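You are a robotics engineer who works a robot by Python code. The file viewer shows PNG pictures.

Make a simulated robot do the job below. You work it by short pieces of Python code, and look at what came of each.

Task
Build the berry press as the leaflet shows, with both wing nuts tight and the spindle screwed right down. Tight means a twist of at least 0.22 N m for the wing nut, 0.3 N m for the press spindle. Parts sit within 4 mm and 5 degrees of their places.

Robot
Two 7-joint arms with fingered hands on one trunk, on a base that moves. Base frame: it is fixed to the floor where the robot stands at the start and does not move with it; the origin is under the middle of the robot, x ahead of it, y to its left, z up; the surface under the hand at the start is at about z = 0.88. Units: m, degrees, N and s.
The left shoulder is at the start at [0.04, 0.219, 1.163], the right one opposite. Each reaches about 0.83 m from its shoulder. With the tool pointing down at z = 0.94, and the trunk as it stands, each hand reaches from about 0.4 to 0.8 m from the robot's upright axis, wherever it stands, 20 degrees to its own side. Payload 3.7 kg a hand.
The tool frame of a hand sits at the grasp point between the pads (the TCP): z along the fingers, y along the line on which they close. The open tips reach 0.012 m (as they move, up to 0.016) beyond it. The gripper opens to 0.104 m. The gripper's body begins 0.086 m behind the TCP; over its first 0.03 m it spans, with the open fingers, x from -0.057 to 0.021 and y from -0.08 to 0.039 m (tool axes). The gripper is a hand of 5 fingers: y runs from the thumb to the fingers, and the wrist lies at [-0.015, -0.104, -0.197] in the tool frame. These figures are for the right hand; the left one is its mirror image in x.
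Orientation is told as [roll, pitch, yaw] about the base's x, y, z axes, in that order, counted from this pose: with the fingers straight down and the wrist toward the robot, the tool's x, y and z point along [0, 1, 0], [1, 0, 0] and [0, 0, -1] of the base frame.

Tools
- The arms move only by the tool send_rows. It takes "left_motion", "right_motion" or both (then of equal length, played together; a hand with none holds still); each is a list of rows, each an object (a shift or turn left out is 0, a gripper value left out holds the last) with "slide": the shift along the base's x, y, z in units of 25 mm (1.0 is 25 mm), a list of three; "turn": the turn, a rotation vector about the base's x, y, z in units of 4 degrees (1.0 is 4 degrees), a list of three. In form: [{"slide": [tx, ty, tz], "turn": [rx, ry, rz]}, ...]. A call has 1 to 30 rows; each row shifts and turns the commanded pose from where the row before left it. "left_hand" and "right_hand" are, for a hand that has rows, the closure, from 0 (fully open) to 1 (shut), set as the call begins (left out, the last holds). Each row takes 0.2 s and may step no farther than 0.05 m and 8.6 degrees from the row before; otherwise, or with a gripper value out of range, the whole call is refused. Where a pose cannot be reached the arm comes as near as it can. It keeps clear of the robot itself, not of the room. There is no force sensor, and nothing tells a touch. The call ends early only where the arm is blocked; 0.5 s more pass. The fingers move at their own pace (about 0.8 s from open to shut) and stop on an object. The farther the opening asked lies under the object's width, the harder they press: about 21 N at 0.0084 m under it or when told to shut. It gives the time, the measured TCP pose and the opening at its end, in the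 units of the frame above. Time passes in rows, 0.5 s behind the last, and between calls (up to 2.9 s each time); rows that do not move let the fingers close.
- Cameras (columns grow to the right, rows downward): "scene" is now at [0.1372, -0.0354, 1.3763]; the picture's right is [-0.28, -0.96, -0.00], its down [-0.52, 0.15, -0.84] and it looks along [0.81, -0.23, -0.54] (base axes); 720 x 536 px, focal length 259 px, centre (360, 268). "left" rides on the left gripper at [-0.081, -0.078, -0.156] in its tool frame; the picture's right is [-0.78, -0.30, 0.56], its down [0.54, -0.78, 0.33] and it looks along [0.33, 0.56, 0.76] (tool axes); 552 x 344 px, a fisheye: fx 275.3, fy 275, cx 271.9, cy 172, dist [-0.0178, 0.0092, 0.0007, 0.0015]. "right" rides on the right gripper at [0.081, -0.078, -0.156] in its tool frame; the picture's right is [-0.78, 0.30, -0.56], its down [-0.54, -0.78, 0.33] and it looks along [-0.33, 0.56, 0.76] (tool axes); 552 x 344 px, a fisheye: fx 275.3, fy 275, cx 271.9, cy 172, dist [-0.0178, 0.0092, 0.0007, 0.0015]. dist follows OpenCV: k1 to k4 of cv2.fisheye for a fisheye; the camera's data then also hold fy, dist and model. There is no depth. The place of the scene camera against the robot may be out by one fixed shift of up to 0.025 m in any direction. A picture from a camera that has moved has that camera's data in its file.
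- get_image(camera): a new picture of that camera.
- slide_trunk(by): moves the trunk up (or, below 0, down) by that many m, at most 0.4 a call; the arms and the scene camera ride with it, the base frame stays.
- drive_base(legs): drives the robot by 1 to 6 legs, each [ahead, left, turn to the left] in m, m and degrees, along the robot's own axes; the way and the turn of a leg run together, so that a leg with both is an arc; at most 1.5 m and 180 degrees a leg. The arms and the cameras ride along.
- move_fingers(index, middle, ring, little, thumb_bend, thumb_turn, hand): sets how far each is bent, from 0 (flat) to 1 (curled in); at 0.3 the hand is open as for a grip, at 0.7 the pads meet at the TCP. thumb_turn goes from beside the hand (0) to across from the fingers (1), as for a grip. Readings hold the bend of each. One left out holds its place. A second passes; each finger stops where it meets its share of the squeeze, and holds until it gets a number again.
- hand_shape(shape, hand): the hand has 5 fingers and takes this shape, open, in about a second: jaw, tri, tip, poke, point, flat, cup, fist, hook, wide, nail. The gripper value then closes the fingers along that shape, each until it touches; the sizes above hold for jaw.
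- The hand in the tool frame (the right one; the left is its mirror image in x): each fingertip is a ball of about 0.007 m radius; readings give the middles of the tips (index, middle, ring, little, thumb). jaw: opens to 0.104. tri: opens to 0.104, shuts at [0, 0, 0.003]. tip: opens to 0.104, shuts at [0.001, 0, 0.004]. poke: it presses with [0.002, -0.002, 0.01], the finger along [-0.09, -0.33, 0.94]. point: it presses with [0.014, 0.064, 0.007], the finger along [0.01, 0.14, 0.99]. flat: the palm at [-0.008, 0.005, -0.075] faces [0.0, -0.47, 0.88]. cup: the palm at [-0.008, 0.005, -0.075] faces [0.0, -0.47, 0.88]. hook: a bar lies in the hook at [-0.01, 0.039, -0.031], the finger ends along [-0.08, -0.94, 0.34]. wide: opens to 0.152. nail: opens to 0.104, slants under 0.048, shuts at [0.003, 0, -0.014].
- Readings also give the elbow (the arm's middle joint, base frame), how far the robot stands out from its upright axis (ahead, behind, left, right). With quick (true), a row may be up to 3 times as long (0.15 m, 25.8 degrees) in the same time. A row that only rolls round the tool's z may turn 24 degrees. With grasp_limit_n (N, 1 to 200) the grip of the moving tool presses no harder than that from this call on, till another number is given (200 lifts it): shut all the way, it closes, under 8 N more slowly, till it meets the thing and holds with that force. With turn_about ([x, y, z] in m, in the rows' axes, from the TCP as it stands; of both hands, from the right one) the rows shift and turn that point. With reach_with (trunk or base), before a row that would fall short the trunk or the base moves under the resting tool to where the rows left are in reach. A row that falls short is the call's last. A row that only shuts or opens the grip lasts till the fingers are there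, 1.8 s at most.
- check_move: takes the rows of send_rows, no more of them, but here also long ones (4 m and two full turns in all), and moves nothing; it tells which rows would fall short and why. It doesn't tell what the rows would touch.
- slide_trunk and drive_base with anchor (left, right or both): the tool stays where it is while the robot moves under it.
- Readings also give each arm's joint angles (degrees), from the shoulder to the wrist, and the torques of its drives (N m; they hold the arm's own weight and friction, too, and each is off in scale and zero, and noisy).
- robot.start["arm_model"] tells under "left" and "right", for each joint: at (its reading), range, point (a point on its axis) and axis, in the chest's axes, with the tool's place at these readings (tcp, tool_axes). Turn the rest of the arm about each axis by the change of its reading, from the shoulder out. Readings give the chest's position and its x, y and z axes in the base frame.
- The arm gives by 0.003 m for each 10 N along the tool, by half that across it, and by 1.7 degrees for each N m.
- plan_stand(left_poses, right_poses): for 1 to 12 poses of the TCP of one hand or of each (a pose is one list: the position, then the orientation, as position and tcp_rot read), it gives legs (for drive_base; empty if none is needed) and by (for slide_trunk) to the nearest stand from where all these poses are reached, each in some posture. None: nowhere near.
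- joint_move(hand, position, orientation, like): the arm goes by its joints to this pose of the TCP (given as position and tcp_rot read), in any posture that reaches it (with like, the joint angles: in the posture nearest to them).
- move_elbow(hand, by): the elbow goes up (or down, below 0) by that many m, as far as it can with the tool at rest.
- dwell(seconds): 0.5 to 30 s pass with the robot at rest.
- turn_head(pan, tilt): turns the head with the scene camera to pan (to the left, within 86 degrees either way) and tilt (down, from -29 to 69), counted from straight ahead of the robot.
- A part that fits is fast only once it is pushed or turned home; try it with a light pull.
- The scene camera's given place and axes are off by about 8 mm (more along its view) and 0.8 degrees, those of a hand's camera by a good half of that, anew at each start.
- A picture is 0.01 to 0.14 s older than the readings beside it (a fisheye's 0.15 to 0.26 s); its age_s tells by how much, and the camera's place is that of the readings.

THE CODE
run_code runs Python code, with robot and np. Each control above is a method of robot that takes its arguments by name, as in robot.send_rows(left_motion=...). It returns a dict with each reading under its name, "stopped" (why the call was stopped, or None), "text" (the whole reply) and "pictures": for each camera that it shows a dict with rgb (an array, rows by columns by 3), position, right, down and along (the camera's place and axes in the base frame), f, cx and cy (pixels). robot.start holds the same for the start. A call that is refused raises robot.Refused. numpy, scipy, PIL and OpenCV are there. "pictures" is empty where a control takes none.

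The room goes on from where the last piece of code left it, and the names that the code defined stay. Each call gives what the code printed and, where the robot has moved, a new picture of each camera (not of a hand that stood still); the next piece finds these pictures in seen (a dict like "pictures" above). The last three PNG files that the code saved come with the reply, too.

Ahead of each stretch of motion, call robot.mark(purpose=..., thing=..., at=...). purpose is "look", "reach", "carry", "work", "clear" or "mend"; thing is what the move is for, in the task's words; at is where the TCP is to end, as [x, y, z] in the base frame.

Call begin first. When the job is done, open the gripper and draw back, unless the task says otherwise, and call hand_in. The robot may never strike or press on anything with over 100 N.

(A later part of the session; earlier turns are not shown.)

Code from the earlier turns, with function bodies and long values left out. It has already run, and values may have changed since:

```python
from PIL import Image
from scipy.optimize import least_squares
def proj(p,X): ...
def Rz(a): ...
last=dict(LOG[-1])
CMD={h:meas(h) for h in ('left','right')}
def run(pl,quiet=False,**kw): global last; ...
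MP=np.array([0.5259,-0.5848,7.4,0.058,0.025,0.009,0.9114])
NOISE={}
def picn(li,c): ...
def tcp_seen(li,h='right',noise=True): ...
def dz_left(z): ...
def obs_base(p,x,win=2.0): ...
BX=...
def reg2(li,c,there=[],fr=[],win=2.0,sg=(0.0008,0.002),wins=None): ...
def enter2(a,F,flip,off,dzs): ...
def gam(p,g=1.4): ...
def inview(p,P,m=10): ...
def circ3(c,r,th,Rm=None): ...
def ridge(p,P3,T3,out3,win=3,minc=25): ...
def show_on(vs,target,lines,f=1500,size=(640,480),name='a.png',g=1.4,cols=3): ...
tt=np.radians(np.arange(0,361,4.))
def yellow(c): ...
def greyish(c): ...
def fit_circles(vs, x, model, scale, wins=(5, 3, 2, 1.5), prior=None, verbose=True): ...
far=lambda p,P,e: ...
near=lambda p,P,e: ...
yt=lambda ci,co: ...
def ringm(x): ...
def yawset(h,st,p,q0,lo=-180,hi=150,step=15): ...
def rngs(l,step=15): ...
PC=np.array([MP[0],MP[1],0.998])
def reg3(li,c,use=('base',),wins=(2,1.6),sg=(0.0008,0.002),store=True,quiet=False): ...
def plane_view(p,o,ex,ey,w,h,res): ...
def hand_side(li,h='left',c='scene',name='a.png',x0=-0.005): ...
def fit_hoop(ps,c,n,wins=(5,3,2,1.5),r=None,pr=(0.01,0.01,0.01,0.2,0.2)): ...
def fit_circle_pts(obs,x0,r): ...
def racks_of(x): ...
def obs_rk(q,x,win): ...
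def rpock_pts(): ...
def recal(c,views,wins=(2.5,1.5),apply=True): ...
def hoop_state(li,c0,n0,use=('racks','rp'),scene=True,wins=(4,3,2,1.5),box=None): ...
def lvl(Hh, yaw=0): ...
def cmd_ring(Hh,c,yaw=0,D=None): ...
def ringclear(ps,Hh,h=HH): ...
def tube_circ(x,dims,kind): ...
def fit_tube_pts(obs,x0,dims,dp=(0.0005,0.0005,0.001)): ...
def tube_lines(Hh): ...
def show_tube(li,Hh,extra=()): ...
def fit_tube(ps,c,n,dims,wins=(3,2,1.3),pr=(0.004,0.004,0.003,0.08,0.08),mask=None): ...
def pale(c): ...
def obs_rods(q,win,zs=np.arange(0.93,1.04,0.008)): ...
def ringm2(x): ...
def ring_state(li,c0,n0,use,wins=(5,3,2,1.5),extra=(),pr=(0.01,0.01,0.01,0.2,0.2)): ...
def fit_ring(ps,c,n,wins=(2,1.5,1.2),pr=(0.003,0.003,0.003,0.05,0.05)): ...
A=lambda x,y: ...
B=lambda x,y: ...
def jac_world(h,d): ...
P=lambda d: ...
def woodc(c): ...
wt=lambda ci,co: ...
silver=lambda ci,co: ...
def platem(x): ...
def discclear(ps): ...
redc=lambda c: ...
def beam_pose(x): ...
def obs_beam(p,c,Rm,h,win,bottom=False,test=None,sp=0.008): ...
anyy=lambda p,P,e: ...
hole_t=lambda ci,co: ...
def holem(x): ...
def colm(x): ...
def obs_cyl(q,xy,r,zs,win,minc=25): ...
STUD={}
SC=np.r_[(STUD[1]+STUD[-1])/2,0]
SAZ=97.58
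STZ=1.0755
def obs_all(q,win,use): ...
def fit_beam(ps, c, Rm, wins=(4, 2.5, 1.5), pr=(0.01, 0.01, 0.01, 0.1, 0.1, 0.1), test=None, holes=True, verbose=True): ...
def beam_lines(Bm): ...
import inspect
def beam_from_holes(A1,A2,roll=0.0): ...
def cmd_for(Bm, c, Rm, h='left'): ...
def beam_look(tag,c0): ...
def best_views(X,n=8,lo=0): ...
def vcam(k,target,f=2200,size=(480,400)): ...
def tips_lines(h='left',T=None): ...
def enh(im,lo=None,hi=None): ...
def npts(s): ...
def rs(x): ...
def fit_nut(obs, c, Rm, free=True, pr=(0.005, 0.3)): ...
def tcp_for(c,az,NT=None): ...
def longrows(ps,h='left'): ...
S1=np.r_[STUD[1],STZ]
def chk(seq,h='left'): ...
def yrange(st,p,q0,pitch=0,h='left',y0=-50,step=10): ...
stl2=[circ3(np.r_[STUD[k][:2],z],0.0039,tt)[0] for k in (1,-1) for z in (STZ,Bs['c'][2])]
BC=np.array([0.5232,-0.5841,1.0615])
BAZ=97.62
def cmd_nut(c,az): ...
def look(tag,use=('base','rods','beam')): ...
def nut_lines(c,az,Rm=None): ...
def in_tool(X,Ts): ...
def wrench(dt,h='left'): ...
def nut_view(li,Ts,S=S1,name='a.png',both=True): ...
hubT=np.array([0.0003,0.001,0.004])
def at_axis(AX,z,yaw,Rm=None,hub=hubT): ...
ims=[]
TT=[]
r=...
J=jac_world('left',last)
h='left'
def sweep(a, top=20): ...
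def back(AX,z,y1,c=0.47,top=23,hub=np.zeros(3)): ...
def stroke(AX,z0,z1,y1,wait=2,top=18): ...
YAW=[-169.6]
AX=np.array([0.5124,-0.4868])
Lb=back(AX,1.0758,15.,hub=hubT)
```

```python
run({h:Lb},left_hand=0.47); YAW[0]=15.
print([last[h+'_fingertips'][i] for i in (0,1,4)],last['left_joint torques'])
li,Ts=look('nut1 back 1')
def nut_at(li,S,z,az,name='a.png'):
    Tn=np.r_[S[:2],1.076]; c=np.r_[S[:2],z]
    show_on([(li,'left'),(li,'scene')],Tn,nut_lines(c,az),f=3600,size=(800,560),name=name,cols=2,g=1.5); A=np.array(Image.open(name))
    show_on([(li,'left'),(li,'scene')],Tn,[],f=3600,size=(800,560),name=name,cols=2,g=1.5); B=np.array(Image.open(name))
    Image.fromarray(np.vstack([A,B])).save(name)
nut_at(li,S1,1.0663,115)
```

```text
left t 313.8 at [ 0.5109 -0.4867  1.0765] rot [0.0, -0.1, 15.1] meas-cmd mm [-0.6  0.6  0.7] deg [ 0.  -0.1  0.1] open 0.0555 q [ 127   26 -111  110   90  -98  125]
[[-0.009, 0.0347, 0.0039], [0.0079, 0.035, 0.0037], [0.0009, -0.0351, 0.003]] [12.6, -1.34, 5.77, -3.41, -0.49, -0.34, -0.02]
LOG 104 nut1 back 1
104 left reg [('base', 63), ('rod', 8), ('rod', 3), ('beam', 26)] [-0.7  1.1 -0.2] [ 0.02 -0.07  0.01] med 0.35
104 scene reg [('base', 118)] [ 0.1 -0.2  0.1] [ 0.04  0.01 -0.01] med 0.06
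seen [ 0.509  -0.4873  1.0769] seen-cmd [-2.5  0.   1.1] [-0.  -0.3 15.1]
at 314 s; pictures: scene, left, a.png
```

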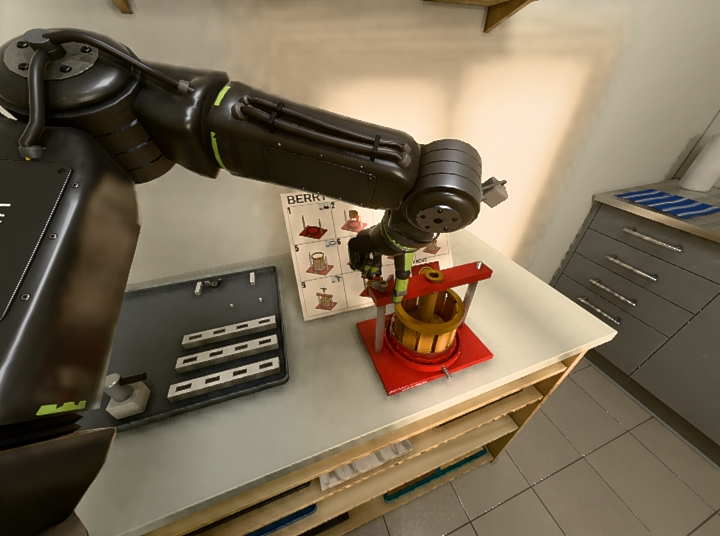

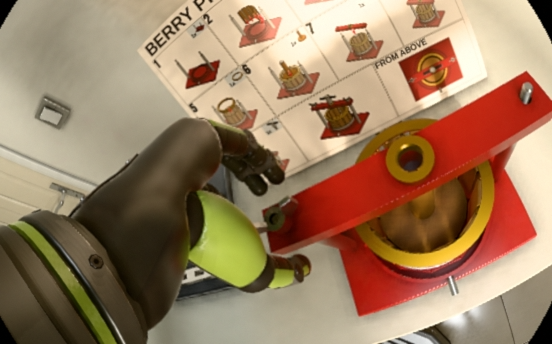

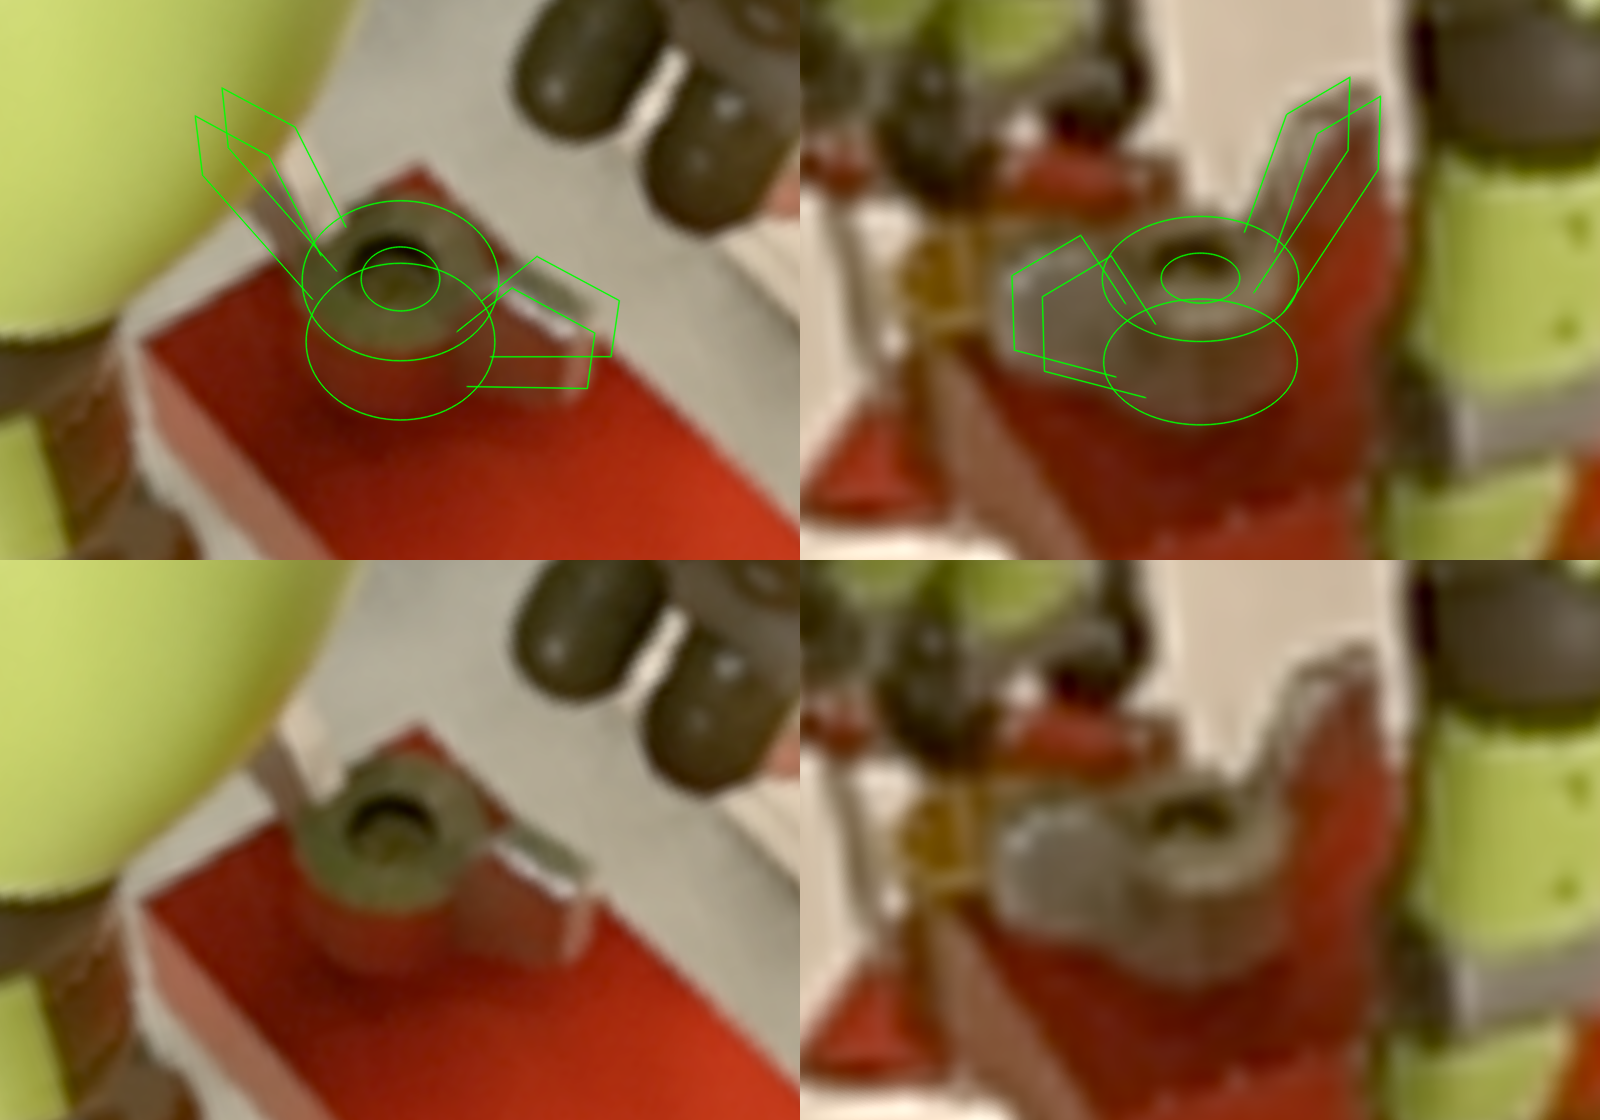

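```python
def crescents(ks,S=S1,name='b.png'):
    Image.fromarray(np.hstack([enh(vcam((k,'left'),np.r_[S[:2],1.0755],8000,(470,470))['rgb'],5,120) for k in ks])).save(name)
crescents((102,104))
AX=np.array([0.5127,-0.4864])
Ls=stroke(AX,1.0752,1.0744,-165.,wait=3); print(len(Ls),chk(Ls))
run({h:Ls},left_hand=1.0,grasp_limit_n=8); YAW[0]=-165.
print([last[h+'_fingertips'][i] for i in (0,1,4)],last['left_joint torques'])
li,Ts=look('nut1 stroke 2'); nut_at(li,S1,1.0655,115)
```

```text
15 ['every row is in reach']
left t 319.0 at [ 0.5117 -0.485   1.0759] rot [0.3, -0.2, -164.9] meas-cmd mm [-1.9  0.9  1.5] deg [-0.3  0.1  0.1] open 0.0086 q [101  35 -88  76 134 -98 -83]
[[-0.0088, 0.0111, 0.0045], [0.0094, 0.0112, 0.0049], [-0.0006, -0.0132, 0.0027]] [14.99, -1.35, 7.09, -1.74, 0.09, 0.77, -0.12]
LOG 105 nut1 stroke 2
105 left reg [('base', 28), ('rod', 1), ('rod', 3)] [ 0.9  0.4 -0.2] [-0.06  0.13 -0.05] med 0.37
105 scene reg [('base', 133)] [ 0.  -0.2  0.1] [ 0.04 -0.   -0.02] med 0.06
seen [ 0.5126 -0.4841  1.0767] seen-cmd [-1.   1.7  2.3] [   0.1    0.1 -165. ]
at 319 s; pictures: scene, left, b.png, a.png
```

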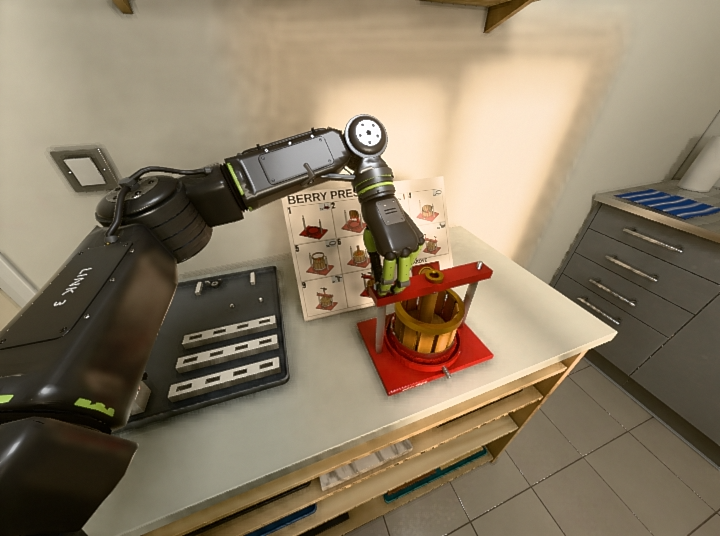

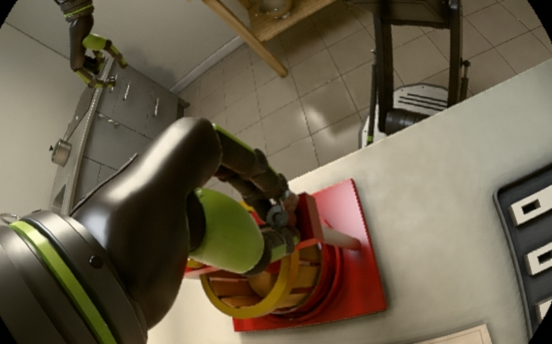

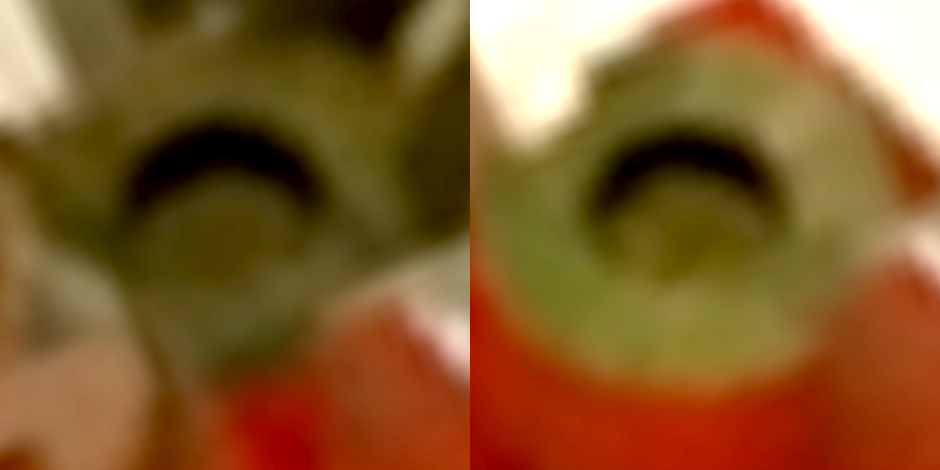

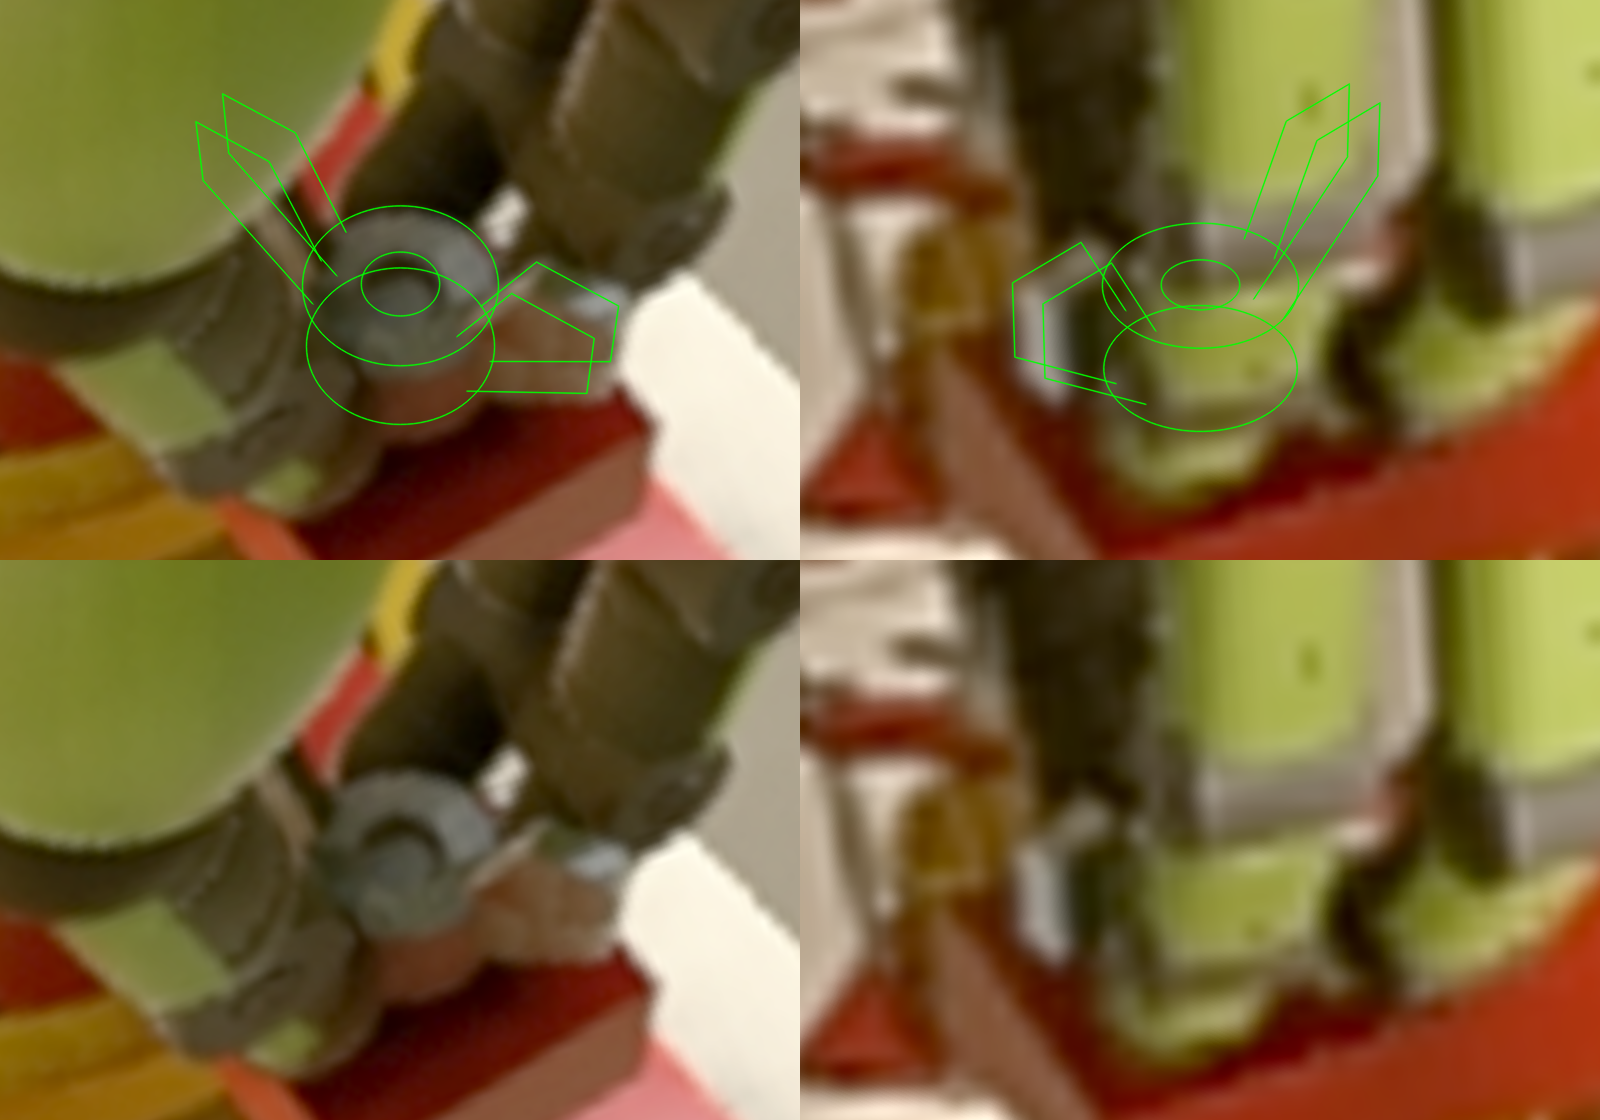

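```python
def tipsq(): print('tips',[last[h+'_fingertips'][i] for i in (0,1,4)],'tq',last['left_joint torques'])
Lb=back(AX,1.0748,18.,hub=hubT); run({h:Lb},left_hand=0.47); YAW[0]=18.; tipsq()
li,Ts=look('nut1 back 2'); nut_at(li,S1,1.0655,118,'c.png')
Ls=stroke(AX,1.0744,1.0736,-170.,wait=1)
run({h:Ls},left_hand=1.0,grasp_limit_n=8); YAW[0]=-170.; tipsq()
li,Ts=look('nut1 stroke 3'); nut_at(li,S1,1.0645,115)
crescents((102,104,li-1,li))
```

```text
left t 322.8 at [ 0.5115 -0.488   1.0751] rot [0.0, -0.1, 18.1] meas-cmd mm [-0.3 -1.   0.3] deg [ 0.  -0.1  0.1] open 0.0546 q [ 131   23 -117  109   94  -94  127]
tips [[-0.0082, 0.0345, 0.0034], [0.0077, 0.0346, 0.0026], [0.001, -0.0352, 0.0037]] tq [12.66, -0.85, 6.35, -3.06, -0.27, -0.39, 0.04]
LOG 106 nut1 back 2
106 left reg [('base', 46), ('beam', 5)] [ 0.2 -0.1 -0.2] [0.03 0.04 0.01] med 0.21
106 scene reg [('base', 121)] [ 0.8  0.4 -0.2] [-0.1   0.12 -0.17] med 0.38
seen [ 0.5104 -0.4884  1.0766] seen-cmd [-1.4 -1.4  1.8] [-0.  -0.  18.1]
left t 328.5 at [ 0.5162 -0.4833  1.0762] rot [0.3, 0.1, -169.9] meas-cmd mm [2.6 2.6 2.6] deg [-0.3 -0.2  0.1] open 0.0112 q [ 104   33  -91   74  136 -100  -89]
tips [[-0.0091, 0.0147, 0.0043], [0.0095, 0.0138, 0.0028], [-0.003, -0.0126, 0.0029]] tq [14.12, -6.04, 7.63, 0.83, 1.75, 1.19, -0.19]
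LOG 107 nut1 stroke 3
107 left reg [('base', 27), ('rod', 1), ('rod', 1)] [-0.1  0.2 -0.2] [-0.05 -0.02 -0.  ] med 0.32
107 scene reg [('base', 127)] [ 0.7  0.3 -0.3] [-0.09  0.1  -0.17] med 0.39
seen [ 0.5173 -0.4819  1.0761] seen-cmd [3.7 4.  2.5] [   0.2    0.3 -169.8]
at 328 s; pictures: scene, left, c.png, a.png, b.png
```

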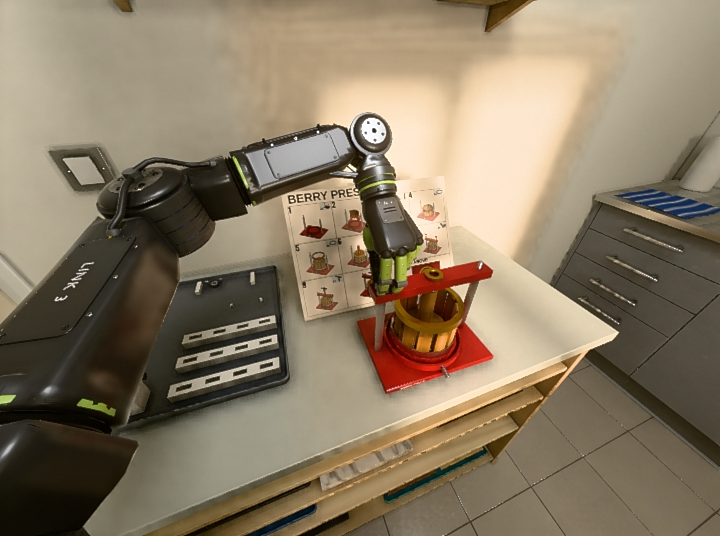

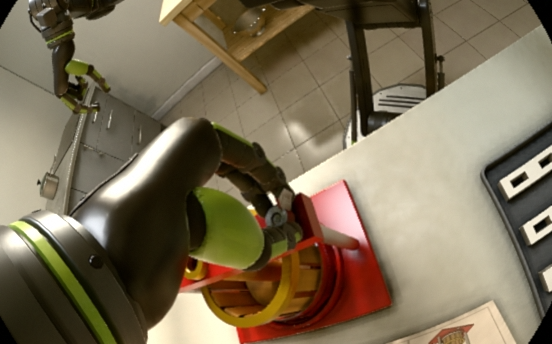

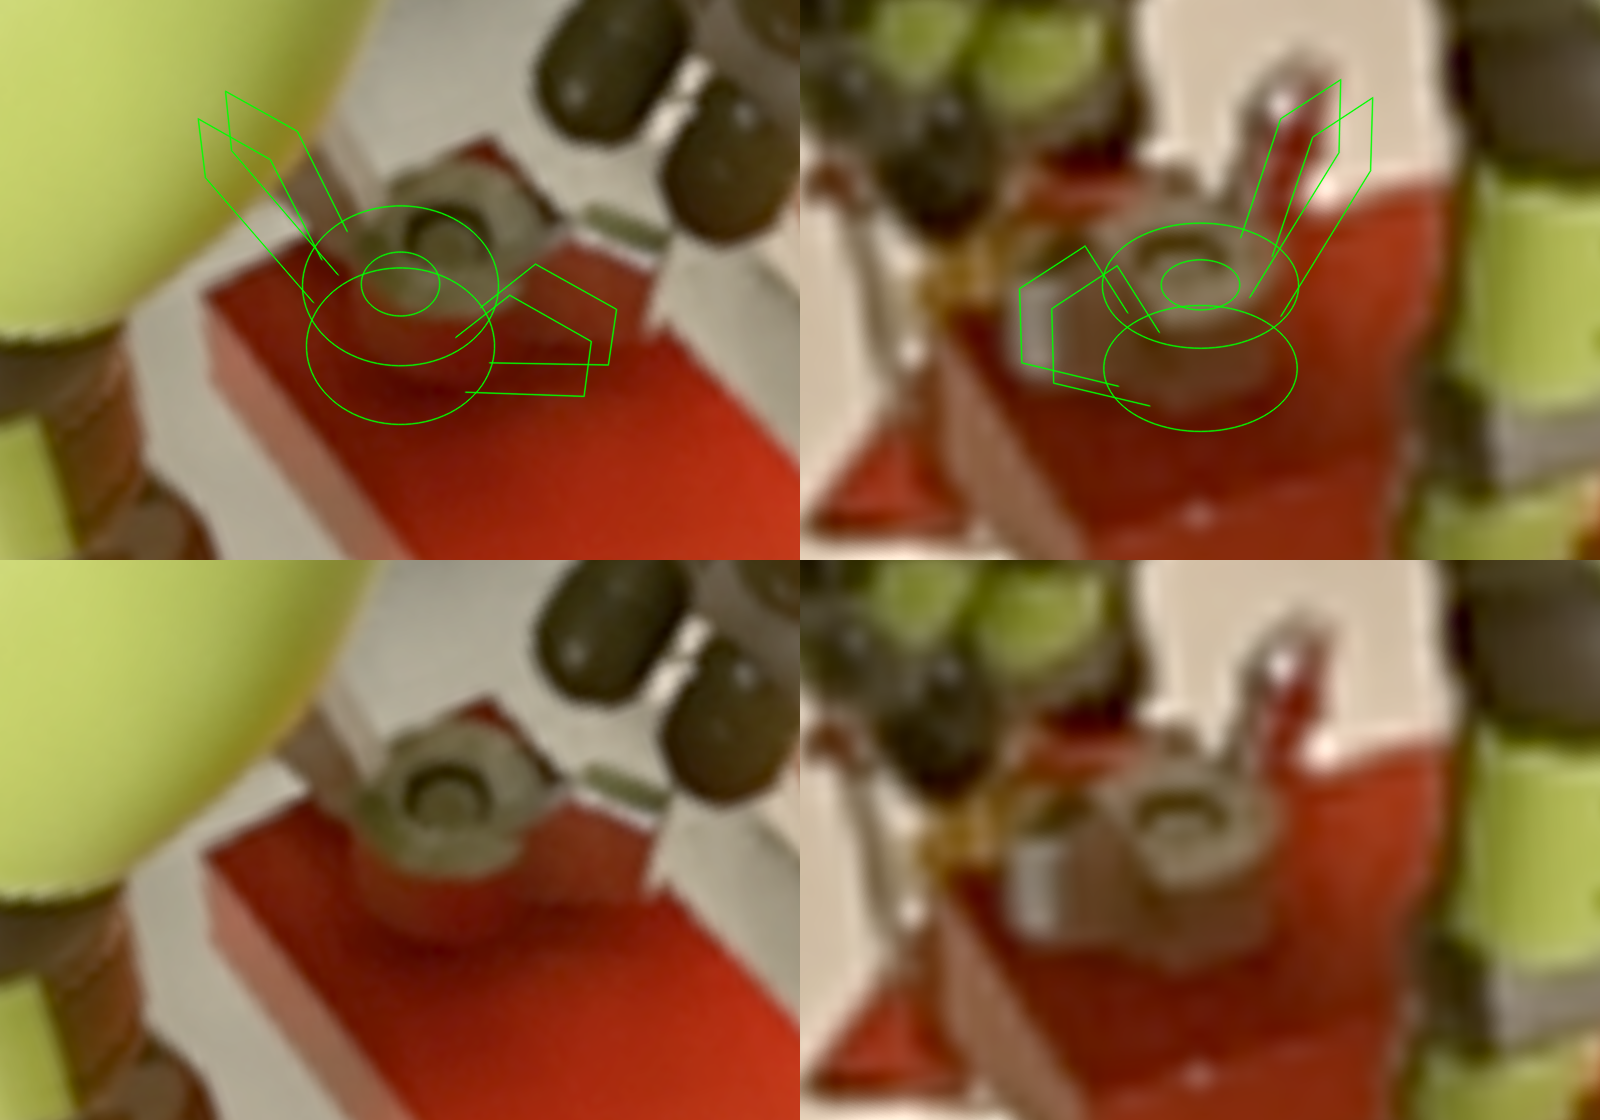

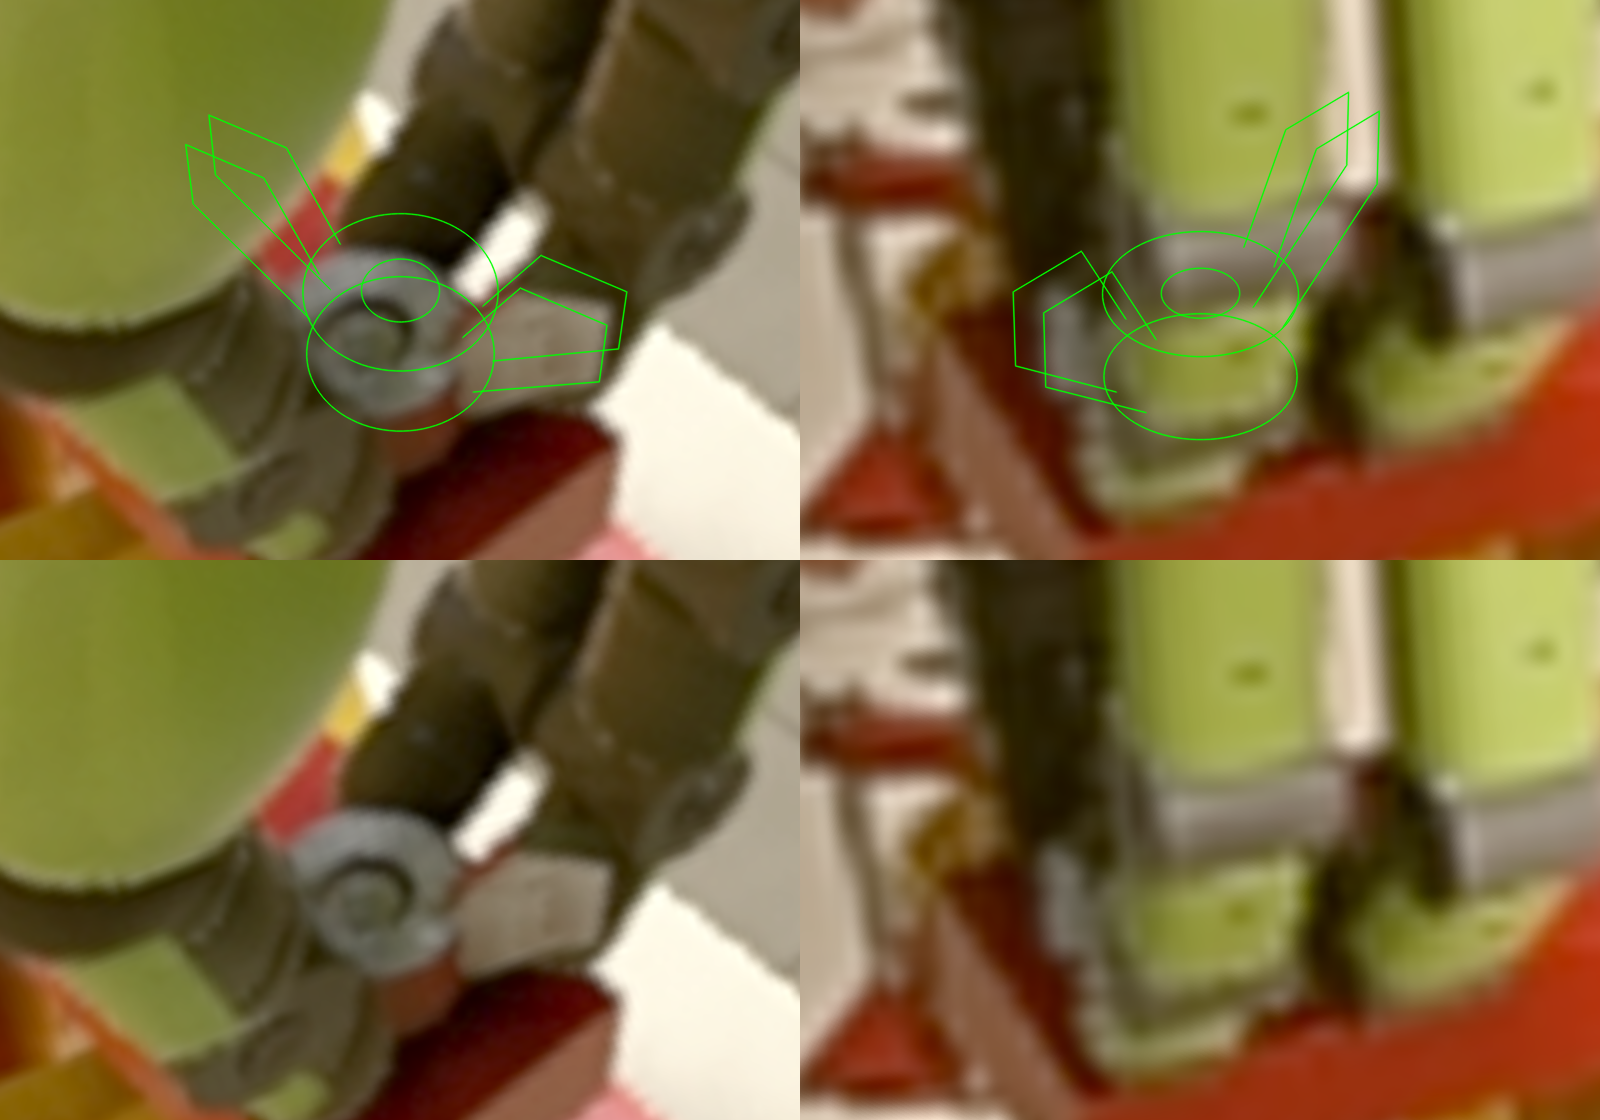

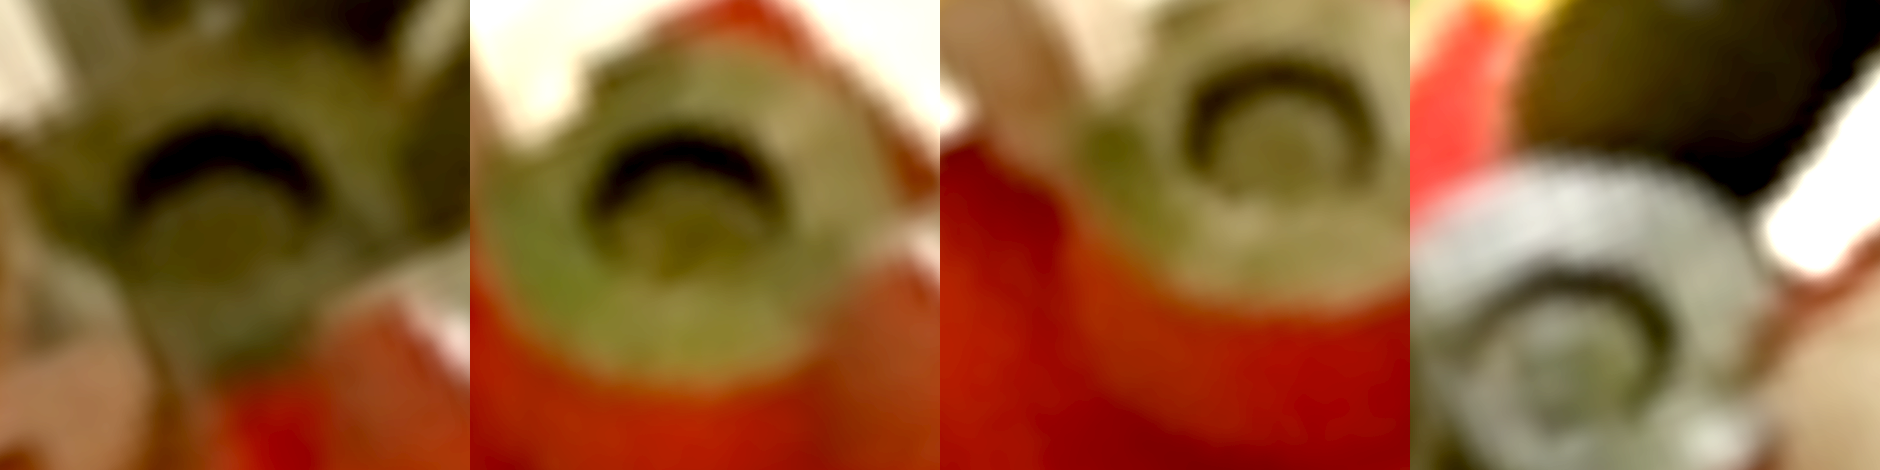

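```python
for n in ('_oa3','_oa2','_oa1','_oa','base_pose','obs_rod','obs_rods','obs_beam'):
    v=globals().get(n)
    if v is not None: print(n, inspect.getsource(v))
print(MP, PC)
```

```text
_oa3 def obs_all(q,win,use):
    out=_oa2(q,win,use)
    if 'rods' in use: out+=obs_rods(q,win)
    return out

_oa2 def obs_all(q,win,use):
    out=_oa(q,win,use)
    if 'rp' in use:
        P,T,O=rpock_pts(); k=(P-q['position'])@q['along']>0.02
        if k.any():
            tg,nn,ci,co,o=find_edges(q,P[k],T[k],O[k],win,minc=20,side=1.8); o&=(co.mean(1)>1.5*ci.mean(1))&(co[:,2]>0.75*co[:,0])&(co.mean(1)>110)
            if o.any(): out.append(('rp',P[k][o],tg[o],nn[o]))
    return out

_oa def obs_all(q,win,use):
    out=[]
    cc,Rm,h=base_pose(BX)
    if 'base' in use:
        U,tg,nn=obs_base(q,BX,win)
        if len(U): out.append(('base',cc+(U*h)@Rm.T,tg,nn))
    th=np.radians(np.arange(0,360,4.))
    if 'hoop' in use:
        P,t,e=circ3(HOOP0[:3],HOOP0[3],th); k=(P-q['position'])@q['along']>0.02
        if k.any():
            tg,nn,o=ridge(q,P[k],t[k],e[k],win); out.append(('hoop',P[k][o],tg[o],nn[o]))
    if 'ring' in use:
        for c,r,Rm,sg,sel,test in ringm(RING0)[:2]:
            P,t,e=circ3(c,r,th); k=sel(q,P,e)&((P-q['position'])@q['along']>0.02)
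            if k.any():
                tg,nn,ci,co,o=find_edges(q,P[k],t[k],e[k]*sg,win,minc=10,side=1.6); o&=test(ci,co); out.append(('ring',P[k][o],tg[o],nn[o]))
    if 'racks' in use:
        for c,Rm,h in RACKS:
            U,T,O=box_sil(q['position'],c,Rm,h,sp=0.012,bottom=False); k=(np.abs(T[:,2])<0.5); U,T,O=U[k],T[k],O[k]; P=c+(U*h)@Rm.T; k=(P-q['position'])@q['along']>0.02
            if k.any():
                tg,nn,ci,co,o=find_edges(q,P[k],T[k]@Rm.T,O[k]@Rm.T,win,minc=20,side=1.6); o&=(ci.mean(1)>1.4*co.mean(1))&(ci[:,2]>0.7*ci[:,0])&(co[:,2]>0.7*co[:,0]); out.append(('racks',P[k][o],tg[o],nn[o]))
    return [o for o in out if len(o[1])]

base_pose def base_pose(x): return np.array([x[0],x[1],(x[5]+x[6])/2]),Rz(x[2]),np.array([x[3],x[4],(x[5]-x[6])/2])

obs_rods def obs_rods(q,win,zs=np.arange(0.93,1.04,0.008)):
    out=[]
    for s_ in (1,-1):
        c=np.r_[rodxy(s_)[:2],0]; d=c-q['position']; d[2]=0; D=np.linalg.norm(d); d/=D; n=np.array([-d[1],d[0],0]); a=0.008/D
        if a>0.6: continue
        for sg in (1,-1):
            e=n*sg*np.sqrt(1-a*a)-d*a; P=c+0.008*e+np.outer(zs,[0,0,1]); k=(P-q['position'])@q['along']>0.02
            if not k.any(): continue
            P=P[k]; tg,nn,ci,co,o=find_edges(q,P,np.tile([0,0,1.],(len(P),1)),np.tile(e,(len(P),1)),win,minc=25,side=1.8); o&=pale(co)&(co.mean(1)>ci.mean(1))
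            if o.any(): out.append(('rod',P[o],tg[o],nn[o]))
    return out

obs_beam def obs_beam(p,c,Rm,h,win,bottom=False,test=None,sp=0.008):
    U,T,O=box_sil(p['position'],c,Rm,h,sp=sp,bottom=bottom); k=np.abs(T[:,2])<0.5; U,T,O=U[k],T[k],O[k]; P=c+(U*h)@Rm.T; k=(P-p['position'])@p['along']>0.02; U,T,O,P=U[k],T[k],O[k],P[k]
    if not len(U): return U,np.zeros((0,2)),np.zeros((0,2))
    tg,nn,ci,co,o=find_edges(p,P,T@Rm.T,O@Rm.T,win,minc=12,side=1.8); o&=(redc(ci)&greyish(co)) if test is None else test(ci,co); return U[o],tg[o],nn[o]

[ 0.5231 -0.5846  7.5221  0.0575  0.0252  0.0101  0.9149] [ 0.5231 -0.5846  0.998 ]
at 328 s; pictures: none, as the robot has not moved
```

```python
SN=NOISE[(105,'scene')].copy()
def move_press(D):
    global BX,MP,BC,BAZ,STUD,SC,SAZ,PC,S1,S2,stl2
    c0=PC[:2].copy(); Z=Rz(D[2])[:2,:2]; f=lambda v:c0+Z@(np.array(v[:2])-c0)+D[:2]
    BX=BX.copy(); BX[:2]=f(BX); BX[2]+=D[2]; MP=MP.copy(); MP[:2]=f(MP); MP[2]+=D[2]; BC=np.r_[f(BC),BC[2]]; BAZ+=D[2]
    STUD={k:f(v) for k,v in STUD.items()}; SC=f(SC); SAZ+=D[2]; PC=np.r_[f(PC),PC[2]]; S1=np.r_[STUD[1],STZ]; S2=np.r_[STUD[-1],STZ]
    stl2=[circ3(np.r_[STUD[k][:2],z],0.0039,tt)[0] for k in (1,-1) for z in (STZ,BC[2])]
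def fit_press(li,cams=('scene',),wins=(4,3,2,1.5),apply=True):
    NOISE[(li,'scene')]=SN; tot=np.zeros(3)
    for w in wins:
        E=[]
        for c in cams:
            q=picn(li,c); E+=[(q,)+e[1:] for e in obs_all(q,w,('base','rods','beam'))]
        def rs(D):
            rr=np.concatenate([np.sum((proj(q,(P-PC)@Rz(D[2]).T+PC+[D[0],D[1],0])-tg)*nn,1) for q,P,tg,nn in E]); return np.sign(rr)*np.sqrt(np.log1p((rr/max(0.5,w/4))**2))
        s=least_squares(rs,np.zeros(3),x_scale=[.001,.001,1]); move_press(s.x); tot+=s.x
    print(li,'press moved mm,deg',np.round(tot*[1000,1000,1],2),'n',len(s.fun),'med',round(float(np.median(np.abs(s.fun))),2),'S1',np.round(S1,4),'SC',np.round(SC,4),'az',round(SAZ,2))
    if not apply: move_press(-tot)
    return tot
PRESS0=dict(BX=BX.copy(),PC=PC.copy(),SAZ=SAZ)
D0=fit_press(104,apply=False); D0=fit_press(105,apply=False); D0=fit_press(96,apply=False)
fit_press(106); fit_press(107)
for k in (96,106): reg3(k,'scene',('racks',),store=False)
for k in (106,107): reg3(k,'left',('base','rods','beam'),wins=(4,3,2,1.5)); print(np.round(tcp_seen(k,'left')[0],4))
nut_at(106,S1,1.0655,122,'c.png'); nut_at(107,S1,1.0645,125)
```

```text
104 press moved mm,deg [0.04 0.31 0.11] n 171 med 0.19 S1 [ 0.5103 -0.4853  1.0755] SC [ 0.5237 -0.5845] az 97.69
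105 press moved mm,deg [0.06 0.15 0.08] n 185 med 0.19 S1 [ 0.5104 -0.4855  1.0755] SC [ 0.5237 -0.5846] az 97.66
96 press moved mm,deg [0.06 0.12 0.07] n 199 med 0.19 S1 [ 0.5104 -0.4855  1.0755] SC [ 0.5237 -0.5846] az 97.65
106 press moved mm,deg [ 2.89  1.38 -1.36] n 176 med 0.35 S1 [ 0.5157 -0.484   1.0755] SC [ 0.5265 -0.5834] az 96.22
107 press moved mm,deg [-0.08 -0.13 -0.06] n 182 med 0.31 S1 [ 0.5157 -0.4841  1.0755] SC [ 0.5265 -0.5835] az 96.16
96 scene reg [('racks', 35), ('racks', 35), ('racks', 35)] [-0.  -0.2  0.1] [0.03 0.02 0.04] med 0.07
106 scene reg [('racks', 13), ('racks', 3), ('racks', 29)] [ 0.  -0.1  0. ] [0.03 0.01 0.02] med 0.06
106 left reg [('base', 63), ('rod', 9), ('rod', 2), ('beam', 10)] [-0.3  0.7  0.1] [-0.01 -0.04  0.06] med 0.42
[ 0.5097 -0.4874  1.0765]
107 left reg [('base', 25), ('rod', 7), ('rod', 1)] [-0.2  0.1 -0.3] [-0.03 -0.03  0.01] med 0.25
[ 0.5172 -0.4819  1.0763]
at 328 s; pictures: c.png, a.png
```

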